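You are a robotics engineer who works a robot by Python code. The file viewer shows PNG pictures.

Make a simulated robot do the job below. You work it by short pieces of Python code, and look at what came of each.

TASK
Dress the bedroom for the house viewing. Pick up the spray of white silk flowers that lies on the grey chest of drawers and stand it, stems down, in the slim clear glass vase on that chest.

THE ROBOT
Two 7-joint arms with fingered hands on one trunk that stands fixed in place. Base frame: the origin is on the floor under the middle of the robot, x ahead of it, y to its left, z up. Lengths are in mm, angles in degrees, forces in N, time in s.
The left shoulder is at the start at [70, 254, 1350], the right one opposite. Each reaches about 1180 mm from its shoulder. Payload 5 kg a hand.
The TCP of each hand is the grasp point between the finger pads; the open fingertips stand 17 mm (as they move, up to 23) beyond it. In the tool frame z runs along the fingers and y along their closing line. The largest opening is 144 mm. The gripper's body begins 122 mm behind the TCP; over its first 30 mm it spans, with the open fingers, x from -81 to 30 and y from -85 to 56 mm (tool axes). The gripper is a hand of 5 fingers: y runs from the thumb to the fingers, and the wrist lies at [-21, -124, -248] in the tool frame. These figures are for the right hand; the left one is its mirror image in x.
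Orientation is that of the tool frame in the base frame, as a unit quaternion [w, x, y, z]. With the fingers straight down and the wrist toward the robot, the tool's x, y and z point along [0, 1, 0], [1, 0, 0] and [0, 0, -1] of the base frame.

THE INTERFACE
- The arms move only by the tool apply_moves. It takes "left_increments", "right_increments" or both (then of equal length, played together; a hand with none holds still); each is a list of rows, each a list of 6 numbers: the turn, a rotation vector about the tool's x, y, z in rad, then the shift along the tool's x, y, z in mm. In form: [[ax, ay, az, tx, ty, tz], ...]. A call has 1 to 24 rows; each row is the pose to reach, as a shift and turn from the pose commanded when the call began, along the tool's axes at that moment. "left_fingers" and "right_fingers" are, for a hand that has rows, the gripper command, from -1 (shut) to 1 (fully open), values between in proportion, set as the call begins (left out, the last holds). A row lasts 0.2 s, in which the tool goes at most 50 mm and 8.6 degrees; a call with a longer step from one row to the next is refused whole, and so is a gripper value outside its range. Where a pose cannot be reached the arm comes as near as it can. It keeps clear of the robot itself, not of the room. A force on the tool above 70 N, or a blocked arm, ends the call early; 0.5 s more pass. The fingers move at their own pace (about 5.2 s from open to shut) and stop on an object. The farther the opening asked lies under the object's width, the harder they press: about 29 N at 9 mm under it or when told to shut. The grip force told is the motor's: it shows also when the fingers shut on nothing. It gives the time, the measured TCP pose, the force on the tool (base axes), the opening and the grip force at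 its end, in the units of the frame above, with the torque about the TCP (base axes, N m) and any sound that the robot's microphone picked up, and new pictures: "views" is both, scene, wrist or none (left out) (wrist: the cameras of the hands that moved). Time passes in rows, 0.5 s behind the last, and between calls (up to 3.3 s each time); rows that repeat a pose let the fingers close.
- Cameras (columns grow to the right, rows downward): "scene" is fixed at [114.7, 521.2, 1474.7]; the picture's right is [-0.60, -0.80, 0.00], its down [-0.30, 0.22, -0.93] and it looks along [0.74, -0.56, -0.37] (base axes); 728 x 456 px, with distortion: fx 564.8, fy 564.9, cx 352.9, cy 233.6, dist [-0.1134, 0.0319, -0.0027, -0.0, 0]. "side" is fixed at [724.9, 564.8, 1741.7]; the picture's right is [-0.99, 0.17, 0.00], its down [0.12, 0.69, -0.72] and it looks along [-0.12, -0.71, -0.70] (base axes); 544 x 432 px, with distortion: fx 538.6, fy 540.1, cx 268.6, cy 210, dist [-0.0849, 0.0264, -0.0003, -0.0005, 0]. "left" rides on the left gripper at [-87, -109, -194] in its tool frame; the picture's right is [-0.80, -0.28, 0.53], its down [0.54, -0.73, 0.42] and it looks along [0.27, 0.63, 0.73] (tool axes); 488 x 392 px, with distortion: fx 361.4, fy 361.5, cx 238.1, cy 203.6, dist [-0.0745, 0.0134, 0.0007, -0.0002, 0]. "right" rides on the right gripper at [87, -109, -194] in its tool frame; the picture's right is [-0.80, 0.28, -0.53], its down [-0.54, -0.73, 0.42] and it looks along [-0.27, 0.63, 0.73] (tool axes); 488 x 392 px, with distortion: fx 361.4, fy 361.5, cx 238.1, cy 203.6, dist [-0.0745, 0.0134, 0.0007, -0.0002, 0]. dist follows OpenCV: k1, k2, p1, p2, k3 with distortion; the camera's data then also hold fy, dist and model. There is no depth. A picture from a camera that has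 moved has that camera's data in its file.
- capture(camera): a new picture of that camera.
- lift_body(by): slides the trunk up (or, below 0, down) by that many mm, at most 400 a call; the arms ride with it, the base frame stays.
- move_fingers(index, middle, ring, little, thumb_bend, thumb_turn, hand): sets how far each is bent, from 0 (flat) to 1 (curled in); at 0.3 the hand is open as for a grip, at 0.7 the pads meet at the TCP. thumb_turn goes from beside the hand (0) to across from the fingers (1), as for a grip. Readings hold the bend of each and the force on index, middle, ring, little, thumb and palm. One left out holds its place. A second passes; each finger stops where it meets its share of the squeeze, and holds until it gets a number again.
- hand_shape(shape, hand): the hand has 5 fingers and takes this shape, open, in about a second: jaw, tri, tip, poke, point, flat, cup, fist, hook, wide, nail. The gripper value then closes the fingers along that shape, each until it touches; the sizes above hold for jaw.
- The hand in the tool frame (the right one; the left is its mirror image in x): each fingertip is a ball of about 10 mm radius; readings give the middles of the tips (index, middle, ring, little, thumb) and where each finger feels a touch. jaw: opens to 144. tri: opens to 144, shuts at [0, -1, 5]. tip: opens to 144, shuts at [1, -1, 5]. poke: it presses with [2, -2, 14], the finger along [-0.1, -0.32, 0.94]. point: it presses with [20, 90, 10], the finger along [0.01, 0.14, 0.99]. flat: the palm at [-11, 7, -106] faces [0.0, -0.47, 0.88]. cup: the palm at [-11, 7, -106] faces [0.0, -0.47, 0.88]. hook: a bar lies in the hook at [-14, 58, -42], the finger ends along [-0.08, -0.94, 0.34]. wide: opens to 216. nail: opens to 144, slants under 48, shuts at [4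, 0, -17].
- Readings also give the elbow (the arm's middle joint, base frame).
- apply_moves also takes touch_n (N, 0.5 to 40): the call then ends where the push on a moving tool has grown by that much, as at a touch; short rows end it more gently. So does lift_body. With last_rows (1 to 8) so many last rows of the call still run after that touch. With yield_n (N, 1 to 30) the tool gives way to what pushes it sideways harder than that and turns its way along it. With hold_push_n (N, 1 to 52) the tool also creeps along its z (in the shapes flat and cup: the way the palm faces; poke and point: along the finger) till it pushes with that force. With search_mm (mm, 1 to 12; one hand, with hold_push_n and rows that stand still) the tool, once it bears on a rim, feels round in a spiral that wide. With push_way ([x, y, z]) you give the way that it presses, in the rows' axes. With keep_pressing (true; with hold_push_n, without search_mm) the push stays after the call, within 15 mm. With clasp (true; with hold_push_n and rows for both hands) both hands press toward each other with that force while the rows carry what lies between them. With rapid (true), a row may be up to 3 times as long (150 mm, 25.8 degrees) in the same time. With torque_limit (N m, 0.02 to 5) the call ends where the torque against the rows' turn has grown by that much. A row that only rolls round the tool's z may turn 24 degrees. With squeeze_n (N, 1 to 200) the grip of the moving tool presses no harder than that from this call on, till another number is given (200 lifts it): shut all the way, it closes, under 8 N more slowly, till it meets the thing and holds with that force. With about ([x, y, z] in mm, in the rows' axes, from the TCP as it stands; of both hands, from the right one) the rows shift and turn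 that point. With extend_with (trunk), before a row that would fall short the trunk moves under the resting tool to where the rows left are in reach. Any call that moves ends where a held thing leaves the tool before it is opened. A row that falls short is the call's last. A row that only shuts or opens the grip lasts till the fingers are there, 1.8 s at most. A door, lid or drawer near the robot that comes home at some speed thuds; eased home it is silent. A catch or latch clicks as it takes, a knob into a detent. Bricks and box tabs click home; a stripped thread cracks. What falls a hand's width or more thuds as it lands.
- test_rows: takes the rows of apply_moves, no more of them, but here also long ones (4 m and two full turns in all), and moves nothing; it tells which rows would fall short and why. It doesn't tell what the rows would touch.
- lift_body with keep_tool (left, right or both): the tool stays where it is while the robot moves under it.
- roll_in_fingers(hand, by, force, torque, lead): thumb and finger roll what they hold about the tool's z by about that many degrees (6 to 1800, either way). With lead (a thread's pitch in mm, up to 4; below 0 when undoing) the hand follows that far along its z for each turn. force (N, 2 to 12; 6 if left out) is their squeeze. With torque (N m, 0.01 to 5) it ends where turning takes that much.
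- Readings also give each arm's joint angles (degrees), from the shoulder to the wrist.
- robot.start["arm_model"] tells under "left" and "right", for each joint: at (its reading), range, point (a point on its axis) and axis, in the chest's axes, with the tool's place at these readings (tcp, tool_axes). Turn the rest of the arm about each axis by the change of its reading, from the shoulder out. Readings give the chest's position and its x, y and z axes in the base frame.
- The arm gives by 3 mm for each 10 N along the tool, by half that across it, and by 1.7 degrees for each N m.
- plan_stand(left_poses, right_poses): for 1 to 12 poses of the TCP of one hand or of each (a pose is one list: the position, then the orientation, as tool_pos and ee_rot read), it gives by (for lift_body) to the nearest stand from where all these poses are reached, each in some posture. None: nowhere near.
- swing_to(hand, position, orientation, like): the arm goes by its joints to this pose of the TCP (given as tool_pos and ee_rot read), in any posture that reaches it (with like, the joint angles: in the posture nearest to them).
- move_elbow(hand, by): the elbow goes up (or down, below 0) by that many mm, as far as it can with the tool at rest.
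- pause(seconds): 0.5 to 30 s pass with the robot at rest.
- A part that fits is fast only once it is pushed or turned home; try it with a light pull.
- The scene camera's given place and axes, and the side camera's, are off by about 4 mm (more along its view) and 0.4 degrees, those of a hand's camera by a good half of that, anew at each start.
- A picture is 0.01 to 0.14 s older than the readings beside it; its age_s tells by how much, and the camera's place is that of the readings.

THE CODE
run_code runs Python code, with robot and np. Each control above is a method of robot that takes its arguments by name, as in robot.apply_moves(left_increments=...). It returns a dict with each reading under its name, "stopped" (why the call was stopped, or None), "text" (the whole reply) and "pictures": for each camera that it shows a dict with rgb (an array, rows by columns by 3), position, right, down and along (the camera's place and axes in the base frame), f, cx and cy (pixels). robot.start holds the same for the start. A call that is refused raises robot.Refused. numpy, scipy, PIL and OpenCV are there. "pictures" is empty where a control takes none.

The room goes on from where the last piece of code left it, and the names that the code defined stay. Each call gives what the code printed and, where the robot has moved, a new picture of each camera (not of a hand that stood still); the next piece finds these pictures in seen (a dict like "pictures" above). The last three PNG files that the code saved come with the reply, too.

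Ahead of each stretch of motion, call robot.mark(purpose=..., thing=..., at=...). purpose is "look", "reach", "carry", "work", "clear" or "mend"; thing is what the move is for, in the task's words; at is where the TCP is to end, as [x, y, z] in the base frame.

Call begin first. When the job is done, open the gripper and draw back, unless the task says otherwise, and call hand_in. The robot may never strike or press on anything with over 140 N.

Request:
begin()

```text
The code runs in /workdir/runs/start0.
time_s: 0.0
left_tool_pos: [652.9, 338.4, 1227.8]
left_ee_rot: [-0.002, 0.707, 0.707, -0.001]
left_force: [0.4, 0.3, 0.1]
left_torque: [0.01, 0.02, -0.02]
left_opening: 143.5
left_finger_force: 0.1
left_shape: jaw
left_bend: [0.3, 0.3, 0.3, 0.3, 0.3, 0.97]
left_finger forces: [0.0, 0.0, 0.0, 0.1, 0.0, 0.1]
left_fingertips: [[-9.0, 80.6, 4.5], [16.3, 81.9, 6.1], [39.7, 82.8, -0.3], [61.0, 80.1, -26.9], [-0.1, -82.6, 2.7]]
left_joint angles: [49.1, 47.4, -16.6, 124.7, 53.7, -111.8, 38.5]
left_elbow: [337.7, 590.4, 1162.0]
right_tool_pos: [628.0, -184.5, 1285.4]
right_ee_rot: [-0.001, 0.708, 0.706, -0.001]
right_force: [1.1, -0.5, -0.1]
right_torque: [0.0, 0.0, 0.04]
right_opening: 143.9
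right_finger_force: 0.1
right_shape: jaw
right_bend: [0.3, 0.3, 0.3, 0.3, 0.3, 0.97]
right_finger forces: [0.0, 0.1, 0.0, 0.0, 0.0, 0.1]
right_fingertips: [[8.6, 80.5, 5.3], [-16.1, 81.8, 6.1], [-38.8, 83.0, 0.4], [-60.3, 79.8, -26.6], [-0.3, -82.2, 3.0]]
right_joint angles: [92.0, 50.5, -64.9, 126.6, -109.4, 100.0, -110.5]
right_elbow: [391.8, -596.5, 1376.5]
trunk travel left (down, up): [-448.0, 492.0]
chest position: [6.4, -0.2, 1348.9]
chest axes: [[1.0, 0.0, -0.0052], [0.0, 1.0, -0.0004], [0.0052, 0.0004, 1.0]]
at 0 s; pictures: scene, right, left, side
```

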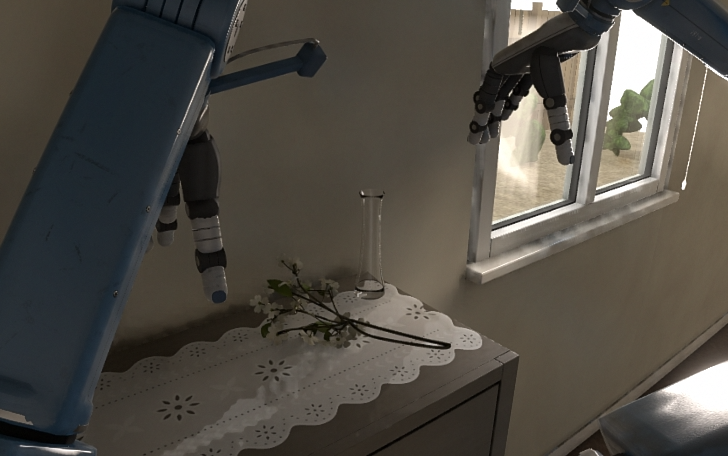

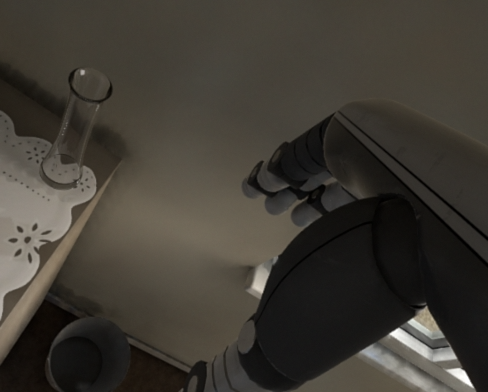

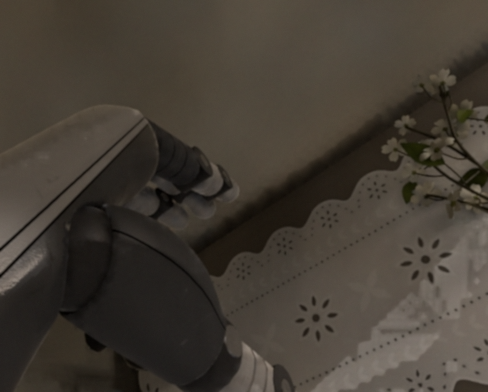

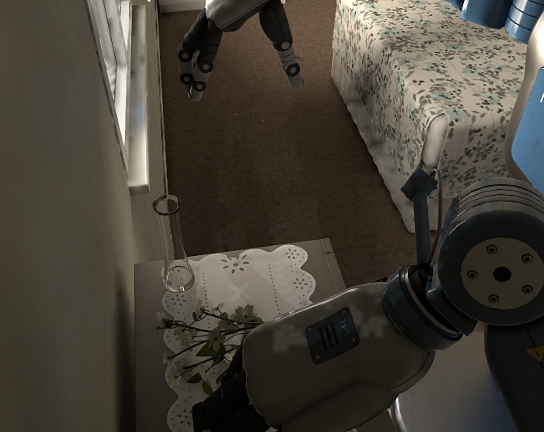

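```python
import numpy as np, cv2
from PIL import Image
S=robot.start
print(S.keys())
P=S['pictures']
for k,v in P.items():
    print(k,{kk:(vv if kk!='rgb' else vv.shape) for kk,vv in v.items()})
def crop(p,box,sc,name,gamma=0.7):
    x0,y0,x1,y1=box
    im=p['rgb'][y0:y1,x0:x1].astype(np.float32)/255
    im=(im**gamma*255).astype(np.uint8)
    im=cv2.resize(im,None,fx=sc,fy=sc,interpolation=cv2.INTER_CUBIC)
    Image.fromarray(im).save(name)
crop(P['scene'],(230,170,490,380),5,'a.png')
crop(P['side'],(130,180,330,420),5,'b.png')
crop(P['right'],(0,40,160,280),5,'c.png')
print(S['arm_model'])
```

```text
dict_keys(['stopped', 'text', 'time_s', 'left_tool_pos', 'left_ee_rot', 'left_force', 'left_torque', 'left_opening', 'left_finger_force', 'left_shape', 'left_bend', 'left_finger forces', 'left_fingertips', 'left_joint angles', 'left_elbow', 'right_tool_pos', 'right_ee_rot', 'right_force', 'right_torque', 'right_opening', 'right_finger_force', 'right_shape', 'right_bend', 'right_finger forces', 'right_fingertips', 'right_joint angles', 'right_elbow', 'trunk travel left (down, up)', 'chest position', 'chest axes', 'pictures', 'arm_model'])
scene {'position': array([ 114.7,  521.2, 1474.7]), 'right': array([-0.6014, -0.799 ,  0.    ]), 'down': array([-0.2982,  0.2245, -0.9277]), 'along': array([ 0.7412, -0.5579, -0.3733]), 'f': 564.8, 'cx': 352.9, 'cy': 233.6, 'fy': 564.9, 'dist': array([-0.1134,  0.0319, -0.0027, -0.    ,  0.    ]), 'model': 'radial', 'age_s': 0.035, 'rgb': (456, 728, 3)}
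right {'position': array([ 520.2,  -96.9, 1478.1]), 'right': array([ 0.2843, -0.796 ,  0.5344]), 'down': array([-0.7265, -0.5426, -0.4217]), 'along': array([ 0.6257, -0.2683, -0.7325]), 'f': 361.4, 'cx': 238.1, 'cy': 203.6, 'fy': 361.5, 'dist': array([-0.0745,  0.0134,  0.0007, -0.0002,  0.    ]), 'model': 'radial', 'age_s': 0.024, 'rgb': (392, 488, 3)}
left {'position': array([ 544. ,  253.5, 1422.3]), 'right': array([-0.285 , -0.7967, -0.533 ]), 'down': array([-0.727 ,  0.5421, -0.4215]), 'along': array([ 0.6247,  0.2674, -0.7337]), 'f': 361.4, 'cx': 238.1, 'cy': 203.6, 'fy': 361.5, 'dist': array([-0.0745,  0.0134,  0.0007, -0.0002,  0.    ]), 'model': 'radial', 'age_s': 0.031, 'rgb': (392, 488, 3)}
side {'position': array([ 724.9,  564.8, 1741.7]), 'right': array([-0.9855,  0.1696,  0.    ]), 'down': array([ 0.1185,  0.6883, -0.7157]), 'along': array([-0.1214, -0.7053, -0.6985]), 'f': 538.6, 'cx': 268.6, 'cy': 210.0, 'fy': 540.1, 'dist': array([-0.0849,  0.0264, -0.0003, -0.0005,  0.    ]), 'model': 'radial', 'age_s': 0.039, 'rgb': (432, 544, 3)}
{'left': {'at': [49.12, 47.37, -16.57, 124.69, 53.72, -111.81, 38.49], 'range': [[-66.0, 170.0], [-23.0, 147.0], [-147.0, 147.0], [2.0, 144.0], [-164.0, 164.0], [-115.0, 115.0], [-172.0, 172.0]], 'point': [[63.0, 171.2, 0.8], [63.0, 253.2, 0.9], [135.2, 356.5, -60.9], [331.3, 590.8, -184.4], [410.3, 528.3, -83.4], [513.4, 358.5, 133.0], [546.9, 358.6, 89.4]], 'axis': [[0.0, -1.0, -0.0004], [0.6505, -0.0003, 0.7595], [-0.5144, -0.7359, 0.4403], [0.35, -0.6489, -0.6756], [-0.3509, 0.5779, -0.7368], [-0.4931, -0.783, -0.3792], [-0.6087, -0.0009, 0.7934]], 'slides': [False, False, False, False, False, False, False], 'tcp': [639.9, 337.5, -114.1], 'tool_axes': [[-0.0009, 1.0, 0.0005], [1.0, 0.0009, 0.0087], [0.0087, 0.0005, -1.0]]},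 'right': {'at': [92.04, 50.53, -64.9, 126.65, -109.43, 100.01, -110.45], 'range': [[-66.0, 170.0], [-23.0, 147.0], [-147.0, 147.0], [2.0, 144.0], [-164.0, 164.0], [-115.0, 115.0], [-172.0, 172.0]], 'point': [[63.0, -172.2, 0.7], [63.0, -254.3, 0.7], [152.2, -362.6, 4.3], [384.2, -595.3, 28.6], [439.5, -477.5, 86.9], [488.7, -206.5, 189.1], [522.2, -206.5, 145.4]], 'axis': [[0.0, -1.0, -0.0004], [0.0408, 0.0004, -0.9992], [0.6351, -0.772, 0.0256], [-0.3641, -0.27, 0.8914], [0.1675, 0.9225, 0.3478], [-0.7429, 0.35, -0.5707], [0.6092, 0.0001, -0.793]], 'slides': [False, False, False, False, False, False, False], 'tcp': [615.3, -185.1, -58.0], 'tool_axes': [[0.0004, 1.0, 0.0004], [1.0, -0.0004, 0.0093], [0.0093, 0.0004, -1.0]]}}
at 0 s; pictures: a.png, b.png, c.png
```

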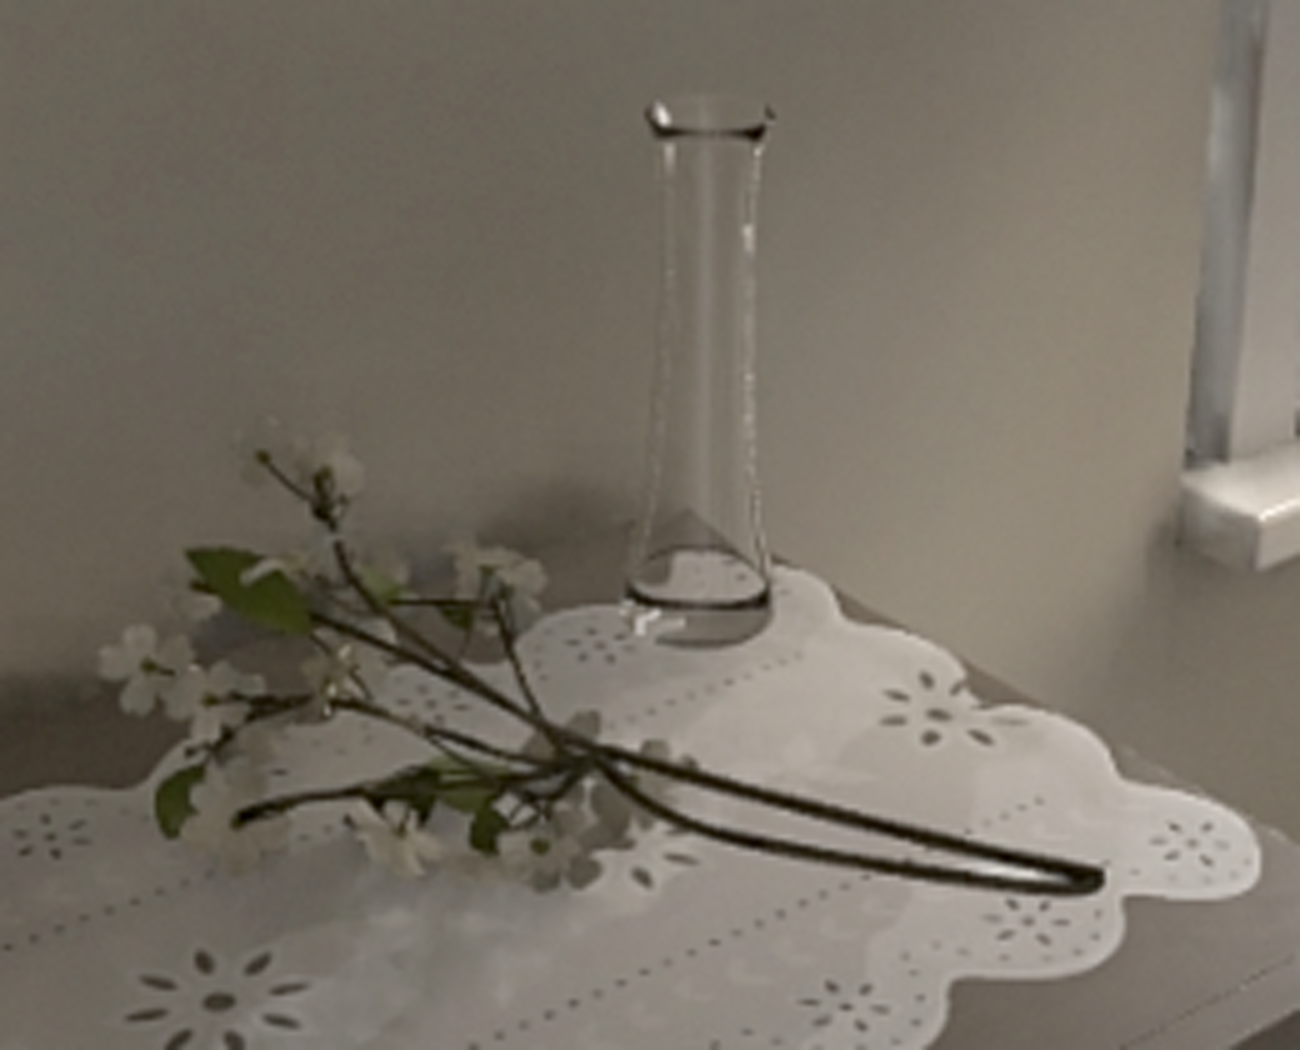

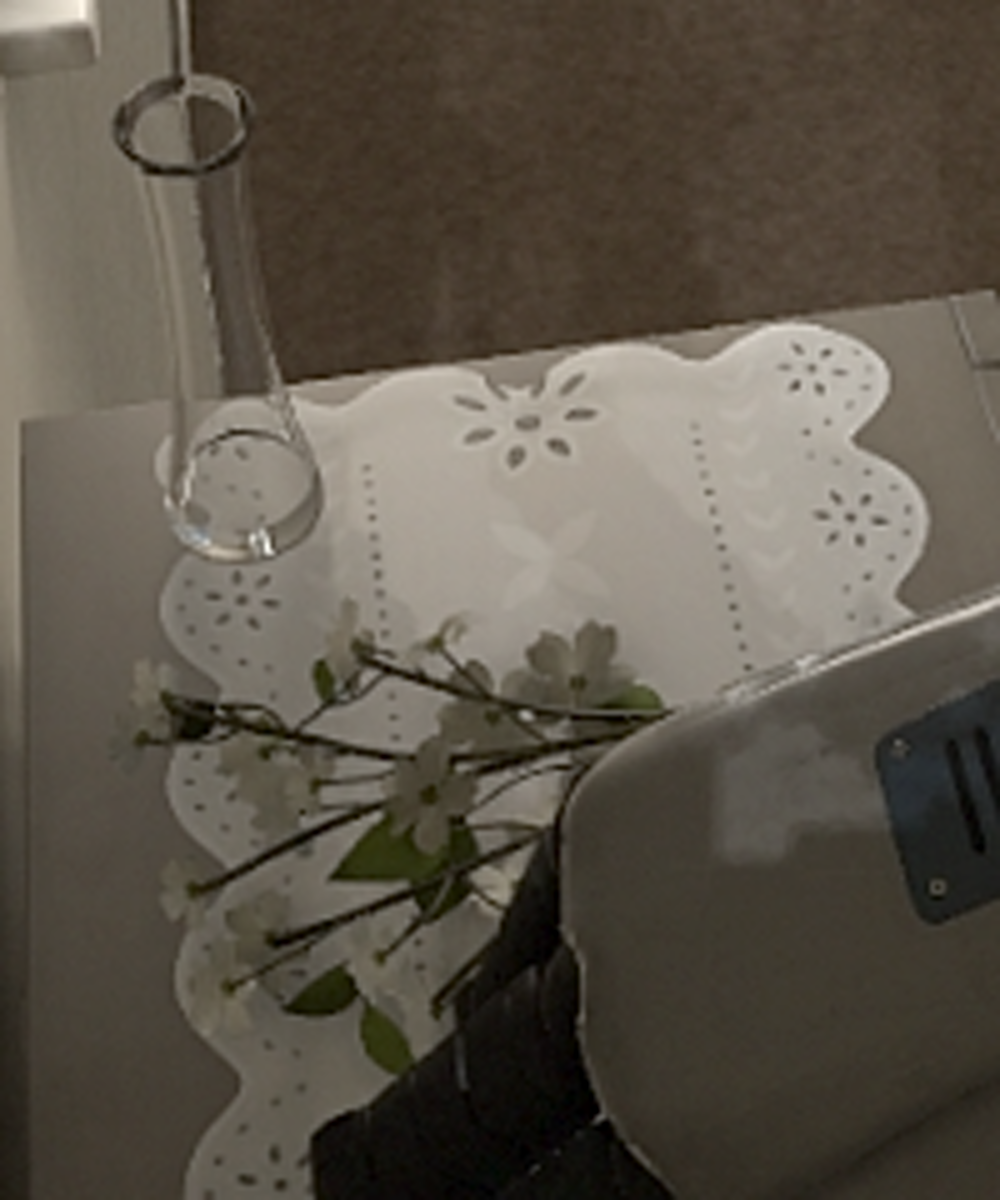

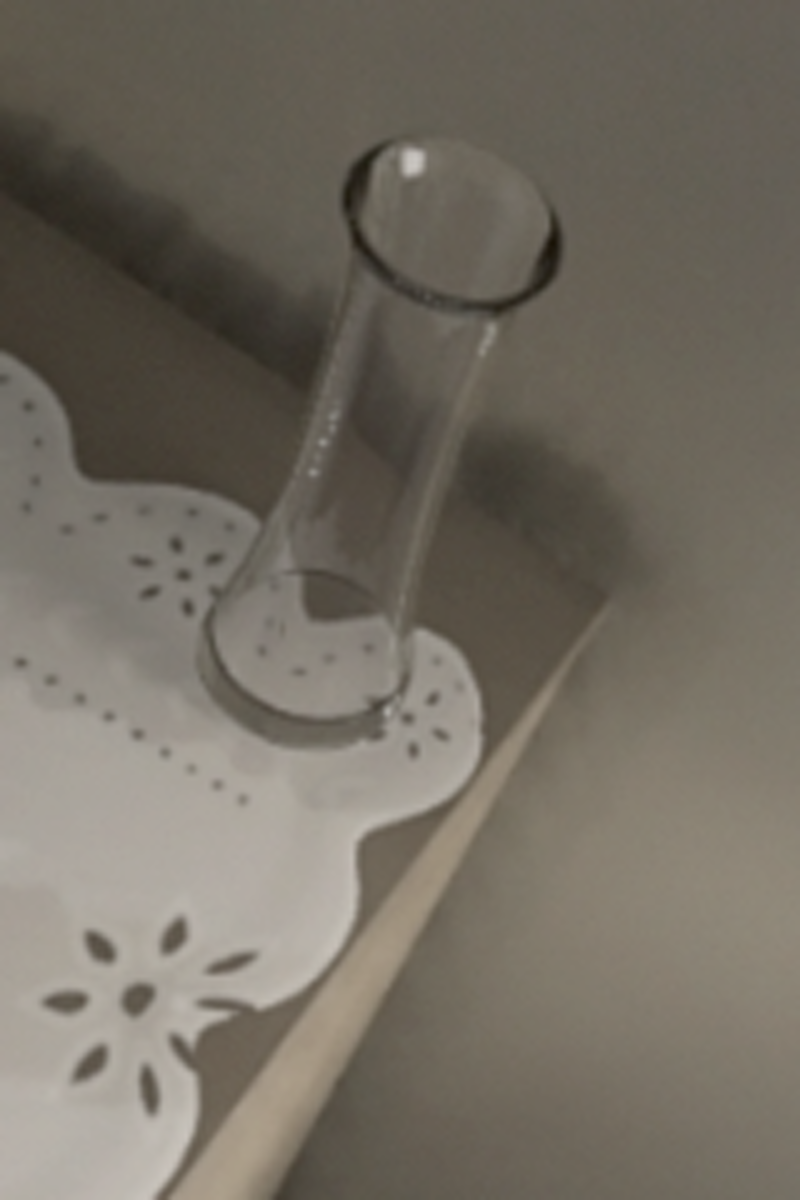

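```python
from scipy.spatial.transform import Rotation as Rot
np.set_printoptions(precision=1,suppress=True,linewidth=160)
def Kof(p): return np.array([[p['f'],0,p['cx']],[0,p.get('fy',p['f']),p['cy']],[0,0,1.]])
def Rof(p): return np.array([p['right'],p['down'],p['along']])
def ray(p,uv):
    n=cv2.undistortPointsIter(np.array([[uv]],float),Kof(p),np.array(p['dist'],float),None,None,(cv2.TERM_CRITERIA_COUNT|cv2.TERM_CRITERIA_EPS,50,1e-9))[0,0]
    d=Rof(p).T@np.array([n[0],n[1],1.]); return np.array(p['position'],float),d/np.linalg.norm(d)
def proj(p,X):
    X=np.atleast_2d(np.array(X,float)); c=(X-p['position'])@Rof(p).T
    uv,_=cv2.projectPoints(c,np.zeros(3),np.zeros(3),Kof(p),np.array(p['dist'],float)); return uv[:,0]
def tri(obs):
    A=np.zeros((3,3));b=np.zeros(3)
    for p,uv in obs:
        o,d=ray(p,uv);M=np.eye(3)-np.outer(d,d);A+=M;b+=M@o
    X=np.linalg.solve(A,b)
    return X,[proj(p,X)[0]-np.array(uv) for p,uv in obs]
def onz(p,uv,z):
    o,d=ray(p,uv);return o+d*(z-o[2])/d[2]
def uc(o,sc,u,v): return (o[0]+(u+.5)/sc-.5,o[1]+(v+.5)/sc-.5)
a=lambda u,v:(P['scene'],uc((230,170),5,u,v))
b=lambda u,v:(P['side'],uc((130,180),5,u,v))
c=lambda u,v:(P['right'],uc((0,40),5,u,v))
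print('rim',tri([a(711,115),b(184,125),c(452,224)]))
print('inner bottom',tri([a(698,577),b(247,488),c(308,645)]))
print('lace flower',tri([a(938,714),b(528,423),c(139,998)]))
print('small flower',tri([a(596,646),b(241,600),c(183,575)]))
print('corner',tri([a(688,508),b(22,423),c(610,598)]))
print('sf2',tri([a(1190,843),b(812,369)]))
print('sf3',tri([a(1028,921),b(850,517)]))
crop(P['left'],(360,50,488,300),5,'a.png')
crop(P['scene'],(330,290,470,370),9,'b.png')
crop(P['scene'],(0,0,728,456),2,'c.png',0.6)
```

```text
rim (array([ 775. ,  -13.5, 1203.1]), [array([ 0.2, -0.3]), array([0.4, 0.8]), array([ 0.7, -0.4])])
inner bottom (array([ 776.5,  -12.7, 1038.7]), [array([0.6, 0.3]), array([0.1, 0.2]), array([ 0.1, -0.9])])
lace flower (array([ 679.5,  -33.9, 1024.8]), [array([ 0.8, -0.8]), array([0.5, 1.4]), array([ 0.8, -0.5])])
small flower (array([ 782.1,   24.9, 1024.4]), [array([ 1.2, -0.9]), array([0.1, 1.6]), array([ 0.3, -0.4])])
corner (array([ 853.2,  -67.1, 1021.4]), [array([-0.3, -0.8]), array([0.5, 0.9]), array([0.6, 0.5])])
sf2 (array([ 578.8,  -42.3, 1024. ]), [array([ 1.1, -1. ]), array([-0.1,  1.3])])
sf3 (array([ 579.3,   24.1, 1023.8]), [array([ 1.2, -1.1]), array([-0.1,  1.4])])
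at 0 s; pictures: a.png, b.png, c.png
```

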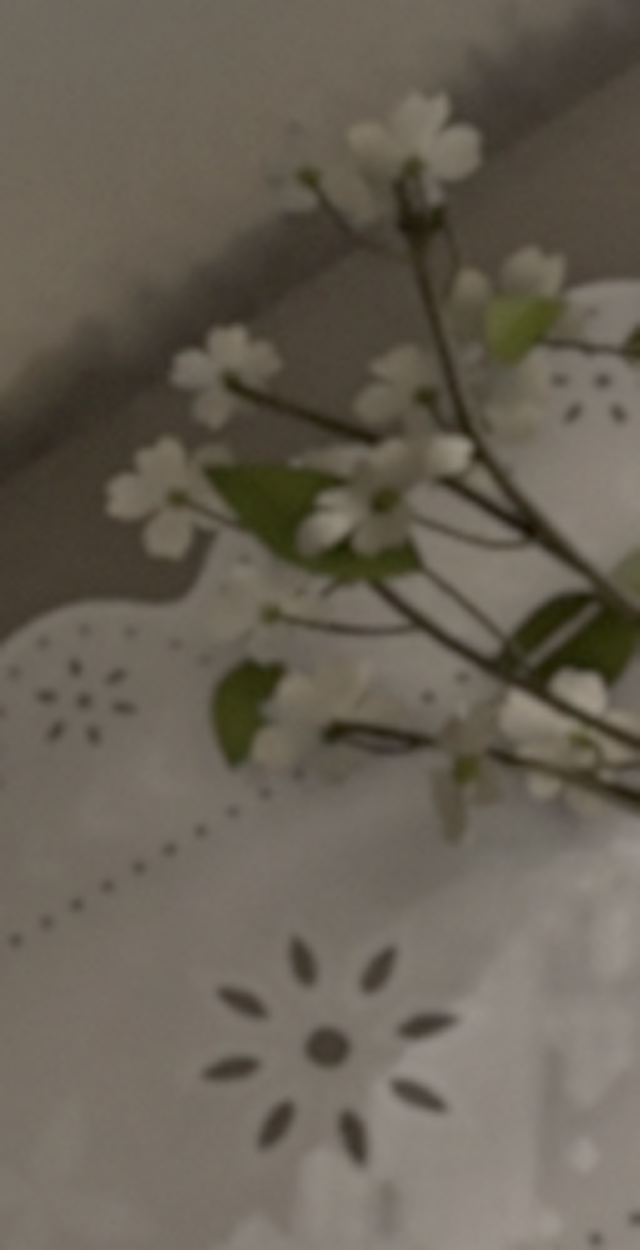

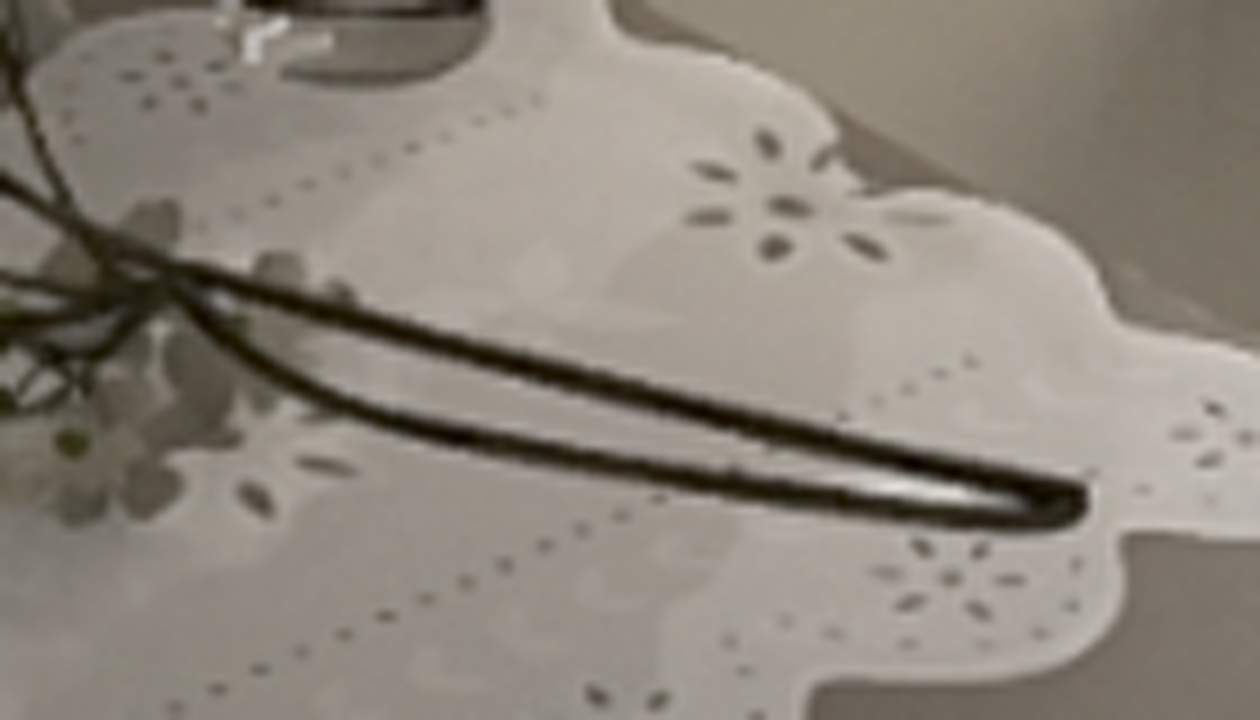

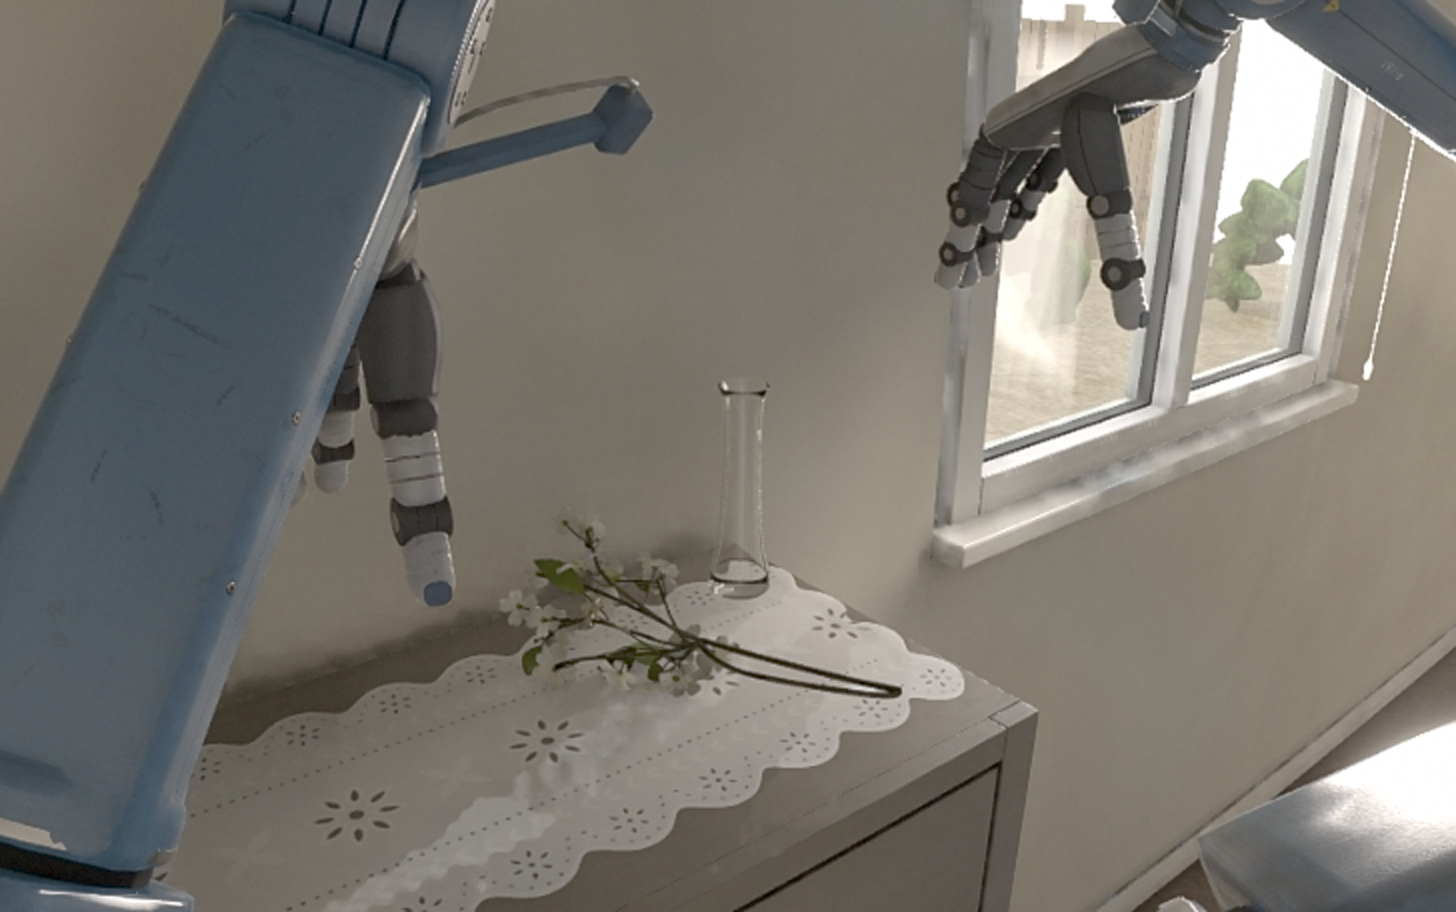

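```python
l=lambda u,v:(P['left'],uc((360,50),5,u,v))
a9=lambda u,v:(P['scene'],uc((330,290),9,u,v))
for n,o in dict(t1=[a(263,458),b(142,738),l(309,179)],t2=[b(430,793),l(385,499)],t3=[a(150,668),b(231,987),l(178,498)],
   t4=[a(195,585),b(197,890),l(232,383)],t5=[b(381,958),l(271,613)],t6=[a(240,820),b(438,1005),l(335,732)],
   lace=[a(218,1001),l(328,1047)],t7=[a(541,846),l(580,742)],t8=[a(400,828),l(467,768)],t9=[a(492,572),b(362,652)]).items():
    print(n,*tri(o))
for uv in [(1080,500),(800,430),(500,360),(180,280),(800,498),(500,443),(300,385)]:
    print(uv,[onz(*a9(*uv),z) for z in (1027,1040,1055,1070)])
# sill
print('sill',tri([(P['scene'],(482,274)),(P['side'],(148,184))]),tri([(P['scene'],(467,265)),(P['side'],(128,187))]))
print([onz(P['side'],uv,1023) for uv in [(134,264),(135,420),(329,238),(346,287)]])
```

```text
t1 [ 803.1  135.3 1114.3] [array([1.5, 0.2]), array([1., 2.]), array([-1.3, -2.7])]
t2 [ 726.7  168.1 1118.7] [array([1.2, 1.8]), array([ 1. , -3.1])]
t3 [ 787.6  186.6 1065.4] [array([ 1.3, -0. ]), array([1. , 1.8]), array([-0.8, -2.1])]
t4 [ 793.2  166.3 1084.2] [array([1.6, 0.3]), array([1.2, 1.8]), array([-1.6, -2.6])]
t5 [ 745.7  187.6 1072.1] [array([1.1, 1.4]), array([ 0.6, -2.2])]
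t6 [ 731.8  189.  1041.7] [array([ 1.6, -0.2]), array([1.4, 2.1]), array([-1.1, -2.6])]
lace [ 676.4  229.5 1027.4] [array([1.2, 0.1]), array([-1.7, -0.1])]
t7 [ 690.4  138.3 1035. ] [array([-13. ,  -0.3]), array([21.3,  0. ])]
t8 [ 698.4  168.8 1048.3] [array([-6.2, -0.2]), array([ 9.7, -0.1])]
t9 [ 743.    94.8 1088. ] [array([ 0.2, -0.1]), array([-0. ,  0.3])]
(1080, 500) [array([ 578.2,   -1. , 1027. ]), array([ 564.7,   14.2, 1040. ]), array([ 549.2,   31.7, 1055. ]), array([ 533.7,   49.2, 1070. ])]
(800, 430) [array([ 620.7,   20.2, 1027. ]), array([ 606. ,   34.8, 1040. ]), array([ 589.1,   51.6, 1055. ]), array([ 572.1,   68.3, 1070. ])]
(500, 360) [array([ 666.9,   45.2, 1027. ]), array([ 650.9,   59. , 1040. ]), array([ 632.4,   74.9, 1055. ]), array([ 613.9,   90.9, 1070. ])]
(180, 280) [array([ 719.9,   72.1, 1027. ]), array([ 702.3,   85.2, 1040. ]), array([ 682. ,  100.2, 1055. ]), array([ 661.7,  115.3, 1070. ])]
(800, 498) [array([ 605.9,   34. , 1027. ]), array([ 591.7,   48.1, 1040. ]), array([ 575.2,   64.4, 1055. ]), array([ 558.8,   80.8, 1070. ])]
(500, 443) [array([ 647.4,   61.5, 1027. ]), array([ 631.9,   74.9, 1040. ]), array([ 614.1,   90.3, 1055. ]), array([ 596.2,  105.7, 1070. ])]
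(300, 385) [array([ 680.9,   76.5, 1027. ]), array([ 664.4,   89.4, 1040. ]), array([ 645.5,  104.3, 1055. ]), array([ 626.5,  119.2, 1070. ])]
sill (array([ 841.3, -387.6,  925.3]), [array([ 0.6, -0.6]), array([-0.1,  0.8])]) (array([ 885.4, -383.4,  930.1]), [array([-0.2,  0.3]), array([ 0.1, -0.3])])
[array([ 853.8,  -68.3, 1023. ]), array([ 852.4,  216.6, 1023. ]), array([ 504.2,  -70.7, 1023. ]), array([ 503.6,   42.2, 1023. ])]
at 0 s; pictures: none, as the robot has not moved
```

```python
from scipy.spatial.transform import Slerp
def q2R(q): return Rot.from_quat([q[1],q[2],q[3],q[0]]).as_matrix()
def R2q(R):
    q=Rot.from_matrix(R).as_quat(); return [q[3],q[0],q[1],q[2]]
def pose(r,h='right'): return np.array(r[h+'_tool_pos'],float),q2R(r[h+'_ee_rot'])
def ori(head,pitch):
    h,p=np.radians([head,pitch])
    x=np.array([np.cos(h)*np.cos(p),np.sin(h)*np.cos(p),np.sin(p)]); y=np.array([np.sin(h),-np.cos(h),0])
    return np.column_stack([x,y,np.cross(x,y)])
def rows(cur,poses):
    p0,R0=cur
    return [list(map(float,np.r_[Rot.from_matrix(R0.T@R).as_rotvec(),R0.T@(p-p0)])) for p,R in poses]
def bez(pts,t):
    pts=[np.array(p,float) for p in pts]
    while len(pts)>1: pts=[(1-t)*u+t*v for u,v in zip(pts,pts[1:])]
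    return pts[0]
def ease(t): return 0.5*t+0.5*(3*t*t-2*t**3)
def path(cur,ctrl,R1,n):
    sl=Slerp([0,1],Rot.from_matrix([cur[1],R1]))
    return [(bez([cur[0]]+list(ctrl),ease(i/n)),sl(min(1,ease(i/n))).as_matrix()) for i in range(1,n+1)]
cur=pose(S)
Rg=ori(40,11)
hov=np.array([650,72,1050])-Rg[:,2]*85
ps=path(cur,[[600,-40,1285],hov-Rg[:,2]*70],Rg,14)
print(hov)
print(robot.test_rows(right_increments=rows(cur,ps))['text'])
more=[(np.array([655,75,1048.]),Rg),(np.array([645,65,1130.]),Rg),(np.array([660,30,1280.]),ori(35,55)),(np.array([720,0,1370.]),ori(30,90)),(np.array([775,-13,1350.]),ori(30,90)),(np.array([775,-13,1240.]),ori(30,90))]
print(robot.test_rows(right_increments=rows(cur,ps+more))['text'])
```

```text
[ 637.6   61.6 1133.4]
every row is in reach
right fingertips at the last pose, as now bent (base frame): [[686.0, -3.0, 1200.0], [668.0, -19.0, 1194.0], [651.0, -35.0, 1195.0], [628.0, -50.0, 1216.0], [573.0, 117.0, 1200.0]]
every row is in reach
right fingertips at the last pose, as now bent (base frame): [[819.0, -80.0, 1250.0], [820.0, -81.0, 1225.0], [816.0, -85.0, 1202.0], [792.0, -95.0, 1180.0], [735.0, 60.0, 1241.0]]
at 0 s; pictures: scene, side
```

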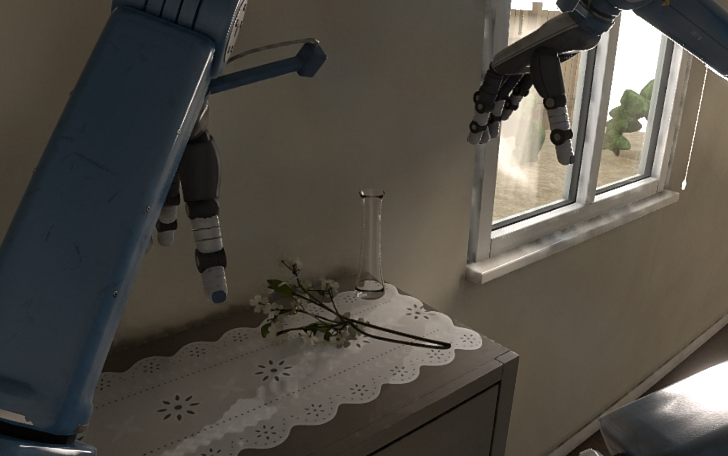

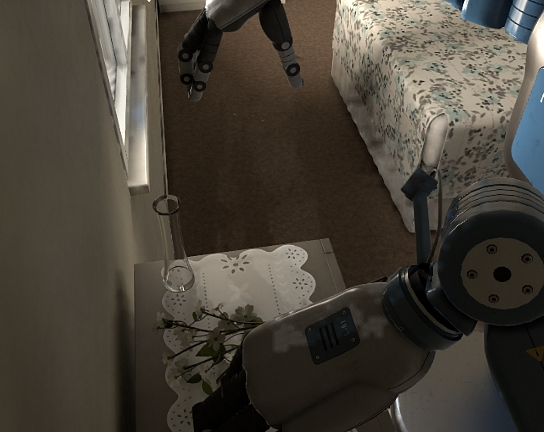

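```python
p0,R0=pose(S)
camT=R0.T@(P['right']['position']-p0); camR=Rof(P['right'])@R0
def camat(p,R):
    d=dict(P['right']); d['position']=p+R@camT; M=camR@R.T; d['right'],d['down'],d['along']=M; return d
pts=[[577,0,1028],[630,55,1042],[680,100,1057],[790,165,1085],[775,-13,1203]]
for i,(p,R) in enumerate(ps): print(i,p,proj(camat(p,R),pts).round().tolist())
for p,R in [([590,-10,1190],ori(60,11)),([580,0,1160],ori(50,11)),([575,10,1140],ori(45,8)),([560,0,1150],ori(55,5)),([590,30,1120],ori(40,11))]:
    print(p,proj(camat(np.array(p,float),R),pts).round().tolist())
```

```text
0 [ 625.7 -172.2 1285.2] [[-54.0, 313.0], [-71.0, 238.0], [-80.0, 173.0], [-63.0, 63.0], [94.0, 92.0]]
1 [ 623.  -156.4 1284.5] [[-37.0, 328.0], [-60.0, 255.0], [-73.0, 190.0], [-64.0, 77.0], [100.0, 101.0]]
2 [ 620.2 -137.9 1283. ] [[-17.0, 344.0], [-45.0, 272.0], [-63.0, 208.0], [-64.0, 93.0], [108.0, 111.0]]
3 [ 617.7 -117.6 1280.4] [[7.0, 358.0], [-27.0, 290.0], [-51.0, 227.0], [-62.0, 110.0], [117.0, 120.0]]
4 [ 615.7  -96.2 1276.5] [[33.0, 371.0], [-7.0, 306.0], [-36.0, 245.0], [-59.0, 127.0], [127.0, 128.0]]
5 [ 614.3  -74.4 1271.1] [[61.0, 380.0], [16.0, 320.0], [-20.0, 261.0], [-55.0, 143.0], [139.0, 133.0]]
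6 [ 613.8  -52.9 1264.4] [[90.0, 386.0], [39.0, 330.0], [-1.0, 275.0], [-50.0, 159.0], [150.0, 136.0]]
7 [ 614.2  -32.2 1256.3] [[118.0, 388.0], [63.0, 338.0], [17.0, 287.0], [-43.0, 172.0], [162.0, 136.0]]
8 [ 615.4  -12.8 1247.2] [[144.0, 387.0], [87.0, 343.0], [37.0, 295.0], [-36.0, 184.0], [173.0, 134.0]]
9 [ 617.4    5.  1237.4] [[169.0, 384.0], [109.0, 344.0], [55.0, 301.0], [-29.0, 194.0], [183.0, 129.0]]
10 [ 619.8   20.7 1227.4] [[191.0, 379.0], [129.0, 344.0], [72.0, 304.0], [-21.0, 201.0], [192.0, 123.0]]
11 [ 622.5   34.  1217.8] [[210.0, 373.0], [147.0, 342.0], [87.0, 306.0], [-15.0, 207.0], [200.0, 117.0]]
12 [ 625.1   44.9 1209.1] [[225.0, 367.0], [161.0, 339.0], [100.0, 306.0], [-9.0, 211.0], [207.0, 110.0]]
13 [ 627.3   53.  1202.2] [[237.0, 361.0], [172.0, 337.0], [110.0, 306.0], [-4.0, 213.0], [212.0, 104.0]]
[590, -10, 1190] [[166.0, 353.0], [107.0, 300.0], [57.0, 246.0], [-10.0, 130.0], [203.0, 73.0]]
[580, 0, 1160] [[183.0, 335.0], [112.0, 290.0], [48.0, 240.0], [-51.0, 123.0], [184.0, 31.0]]
[575, 10, 1140] [[191.0, 317.0], [116.0, 275.0], [44.0, 226.0], [-77.0, 100.0], [186.0, -4.0]]
[560, 0, 1150] [[169.0, 304.0], [104.0, 249.0], [47.0, 190.0], [-37.0, 58.0], [213.0, 0.0]]
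[590, 30, 1120] [[230.0, 319.0], [150.0, 284.0], [72.0, 241.0], [-69.0, 122.0], [197.0, -13.0]]
at 0 s; pictures: none, as the robot has not moved
```

```python
W1=np.array([592,0,1165.]); R1=ori(48,11)
print(proj(camat(W1,R1),pts).round().tolist())
robot.mark(purpose='reach',thing='spray of white silk flowers',at=[655,75,1048])
r=robot.hand_shape(shape='tri',hand='right')
print(r['right_fingertips'],r['right_bend'])
cur=pose(r)
ps=path(cur,[[600,-70,1255],W1],R1,12)
r=robot.apply_moves(right_increments=rows(cur,ps),right_fingers=-0.25,views='both')
print(r['text'])
Q1=r['pictures']
crop(Q1['right'],(0,130,300,392),4,'a.png')
```

```text
[[186.0, 348.0], [113.0, 307.0], [47.0, 260.0], [-59.0, 143.0], [179.0, 45.0]]
[[13.2, 81.1, 4.6], [-13.3, 81.1, 6.5], [-37.4, -10.8, -75.7], [-51.7, -12.7, -80.8], [-0.3, -82.2, 3.0]] [0.3, 0.3, 0.94, 0.93, 0.31, 0.97]
time_s: 3.8
left_tool_pos: [652.9, 339.7, 1227.4]
left_ee_rot: [-0.002, 0.706, 0.708, -0.002]
left_force: [-0.1, -0.4, -0.4]
left_torque: [-0.06, -0.02, 0.01]
left_opening: 143.5
left_finger_force: 0.1
left_shape: jaw
left_bend: [0.3, 0.3, 0.3, 0.3, 0.3, 0.97]
left_finger forces: [0.0, 0.0, 0.0, 0.0, 0.0, 0.0]
left_fingertips: [[-9.0, 80.6, 4.5], [16.3, 81.9, 6.1], [39.7, 82.8, -0.3], [61.0, 80.1, -26.9], [-0.1, -82.6, 2.7]]
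left_joint angles: [49.2, 47.3, -16.6, 124.7, 53.7, -111.9, 38.5]
left_elbow: [335.4, 591.0, 1162.7]
right_tool_pos: [591.8, 2.0, 1165.5]
right_ee_rot: [-0.039, 0.907, 0.409, 0.089]
right_force: [-0.6, 0.9, 0.4]
right_torque: [-0.02, 0.0, 0.0]
right_opening: 53.3
right_finger_force: 0.1
right_shape: tri
right_bend: [0.55, 0.55, 0.95, 0.96, 0.56, 1.0]
right_finger forces: [0.0, 0.0, 0.0, 0.0, 0.1, 0.0]
right_fingertips: [[12.0, 37.1, 7.0], [-12.3, 37.3, 4.8], [-35.1, -9.5, -77.6], [-51.9, -11.9, -87.8], [-0.3, -38.6, 4.3]]
right_joint angles: [112.5, 20.7, -102.9, 125.8, -105.3, 99.2, -32.2]
right_elbow: [488.9, -384.7, 1515.6]
right joints allow a turn about the tool's z of: [250.0, -100.0]
trunk travel left (down, up): [-448.0, 492.0]
chest position: [8.4, 3.3, 1350.1]
chest axes: [[1.0, -0.0001, -0.0053], [0.0, 1.0, -0.0019], [0.0053, 0.0019, 1.0]]
at 4 s; pictures: scene, right, side, a.png
```

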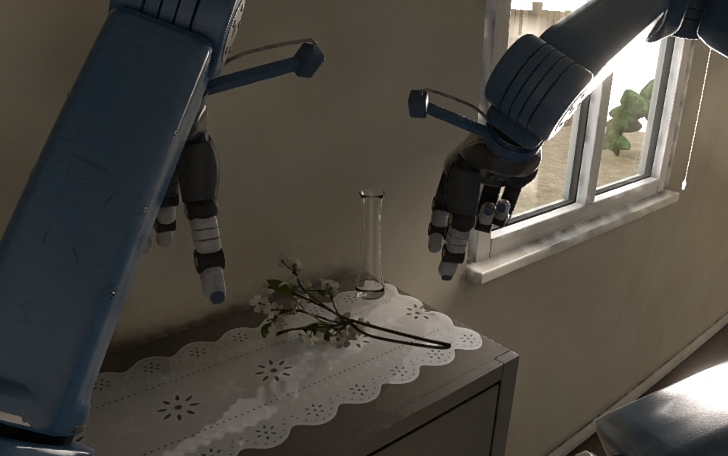

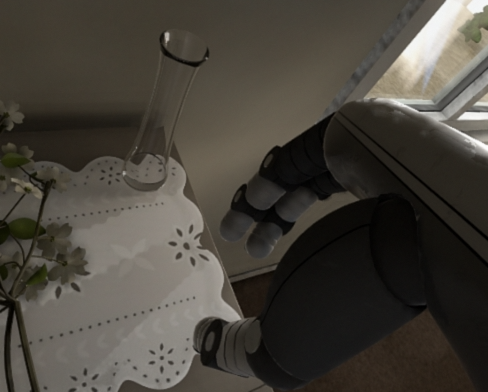

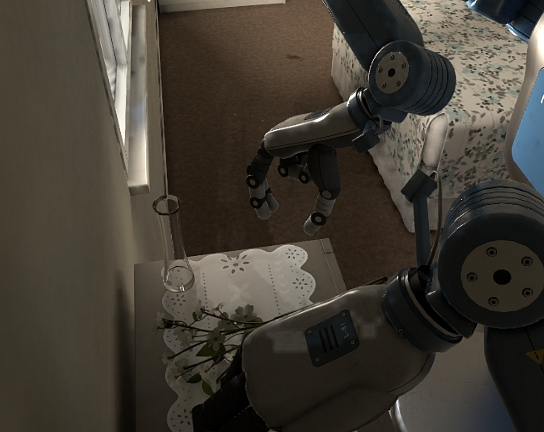

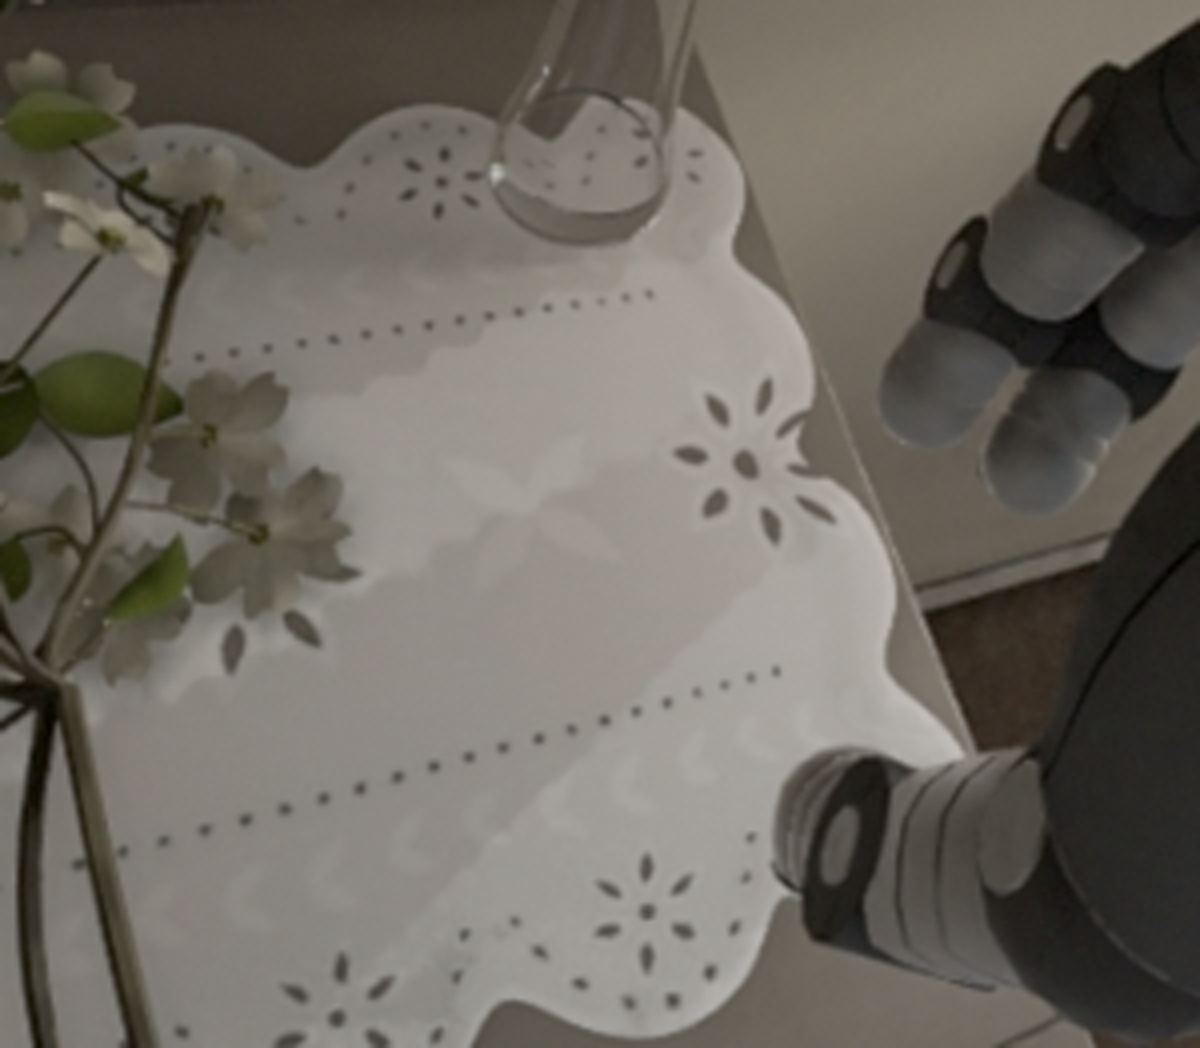

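```python
c1=lambda u,v:(Q1['right'],uc((0,130),4,u,v))
print('lace',tri([a(938,714),b(528,423),c(139,998),c1(746,464)]))
print('sf2',tri([a(1190,843),b(812,369),c1(647,911)]))
print('sf3',tri([a(1028,921),b(850,517),c1(337,1017)]))
print('sf3',tri([a(1028,921),c1(337,1017)]))
print('sf',tri([a(596,646),b(241,600),c(183,575),c1(441,182)]))
print('bl',tri([b(577,682),c1(259,534)]),tri([b(362,652),c1(210,206),a(492,572)]))
print('junction',tri([a9(175,280),c1(55,685)]))
def dens(pl,n=200):
    pl=np.array(pl,float); s=np.r_[0,np.cumsum(np.linalg.norm(np.diff(pl,axis=0),axis=1))]; t=np.linspace(0,s[-1],n)
    return np.column_stack([np.interp(t,s,pl[:,i]) for i in range(pl.shape[1])])
up=dens([(100,245),(180,272),(350,318),(500,358),(800,435),(1080,500)]); lo=dens([(160,285),(230,340),(300,385),(400,422),(500,443),(800,498),(1000,520),(1075,515)])
A=[(68,688),(85,770),(103,860),(125,960),(143,1044)];B=[(48,700),(35,780),(28,870),(33,960),(43,1044)]
for nm,C in (('A',A),('B',B)):
  for n2,D in (('up',up),('lo',lo)):
    print(nm,n2)
    for uv in C:
        res=[tri([a9(*q),c1(*uv)]) for q in D]
        i=np.argmin([np.linalg.norm(np.r_[e[0],e[1]]) for X,e in res]); print('  ',uv,D[i].round(),res[i])
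crop(Q1['right'],(0,240,100,392),8,'a.png')
crop(Q1['right'],(110,15,230,200),6,'b.png')
```

```text
lace (array([ 678.8,  -34.6, 1024.6]), [array([ 1.5, -0.7]), array([0.9, 1.1]), array([0.9, 0.4]), array([-2. , -1.6])])
sf2 (array([ 570.5,    2.5, 1051.7]), [array([-14.5,  -4.8]), array([10.6,  9.8]), array([31.4, -9.5])])
sf3 (array([ 570.2,   67.2, 1056.7]), [array([-15.7,  -7.6]), array([12.1,  9.2]), array([35.6, -9.7])])
sf3 (array([ 556.4,   80.4, 1060.8]), [array([-15.7,  -2.2]), array([23.5, 14.3])])
sf (array([ 781.8,   23.9, 1023.9]), [array([ 1.8, -0.7]), array([0.3, 1.3]), array([0.8, 0.4]), array([-2.1, -1. ])])
bl (array([ 678.2,   87. , 1044.8]), [array([0.9, 0.7]), array([ 0.8, -1.8])]) (array([ 743.2,   90.4, 1083.7]), [array([-0.1, -0.5]), array([-4.5, -3.5]), array([2.6, 1.6])])
junction (array([ 640.5,  130.1, 1084.8]), [array([1.1, 0.4]), array([-1.9, -1.3])])
A up
   (68, 688) [212. 281.] (array([ 637.9,  127.1, 1085.4]), [array([0., 0.]), array([-0.1, -0. ])])
   (85, 770) [285. 300.] (array([ 621.3,  126.2, 1089.6]), [array([-0.,  0.]), array([-0.,  0.])])
   (103, 860) [364. 322.] (array([ 604.3,  125.3, 1094. ]), [array([-0.1, -0. ]), array([0.2, 0.1])])
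   (125, 960) [447. 344.] (array([ 586.8,  124.3, 1098.4]), [array([-0.1, -0. ]), array([0.2, 0.2])])
   (143, 1044) [511. 361.] (array([ 573.2,  123.8, 1102. ]), [array([0., 0.]), array([-0.1, -0. ])])
A lo
   (68, 688) [198. 315.] (array([ 640.4,  127.6, 1078.4]), [array([0.1, 0.1]), array([-0.2, -0.1])])
   (85, 770) [265. 362.] (array([ 624.9,  126.9, 1077.5]), [array([0.1, 0. ]), array([-0.2, -0.1])])
   (103, 860) [343. 401.] (array([ 607.7,  126.2, 1079.3]), [array([-0.1, -0. ]), array([0.1, 0.1])])
   (125, 960) [425. 427.] (array([ 589.6,  125.3, 1083.5]), [array([0.1, 0. ]), array([-0.2, -0.1])])
   (143, 1044) [496. 442.] (array([ 575. ,  124.5, 1088.1]), [array([0.1, 0. ]), array([-0.2, -0. ])])
B up
   (48, 700) [202. 278.] (array([ 635.8,  130.4, 1088. ]), [array([0.1, 0. ]), array([-0.2, -0.1])])
   (35, 780) [251. 291.] (array([ 620.3,  133.4, 1094.3]), [array([-0.1, -0. ]), array([0.1, 0.1])])
   (28, 870) [305. 306.] (array([ 604.6,  135.7, 1100.2]), [array([-0.,  0.]), array([0. , 0.1])])
   (33, 960) [364. 322.] (array([ 590. ,  136.5, 1104.9]), [array([0.1, 0. ]), array([-0.3, -0.1])])
   (43, 1044) [428. 339.] (array([ 576.8,  136.2, 1108.5]), [array([-0.1, -0. ]), array([0.2, 0.2])])
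B lo
   (48, 700) [194. 312.] (array([ 637.8,  130.6, 1081.4]), [array([-0.1, -0. ]), array([0.2, 0.1])])
   (35, 780) [232. 342.] (array([ 623.3,  134.3, 1084.6]), [array([0., 0.]), array([-0.1, -0. ])])
   (28, 870) [285. 376.] (array([ 607.6,  136.9, 1087.6]), [array([-0.1, -0. ]), array([0.1, 0.1])])
   (33, 960) [347. 402.] (array([ 592.4,  137.7, 1091. ]), [array([-0.1, -0. ]), array([0.1, 0.1])])
   (43, 1044) [406. 423.] (array([ 578.9,  137.8, 1094.3]), [array([0., 0.]), array([-0.1,  0. ])])
at 4 s; pictures: a.png, b.png
```

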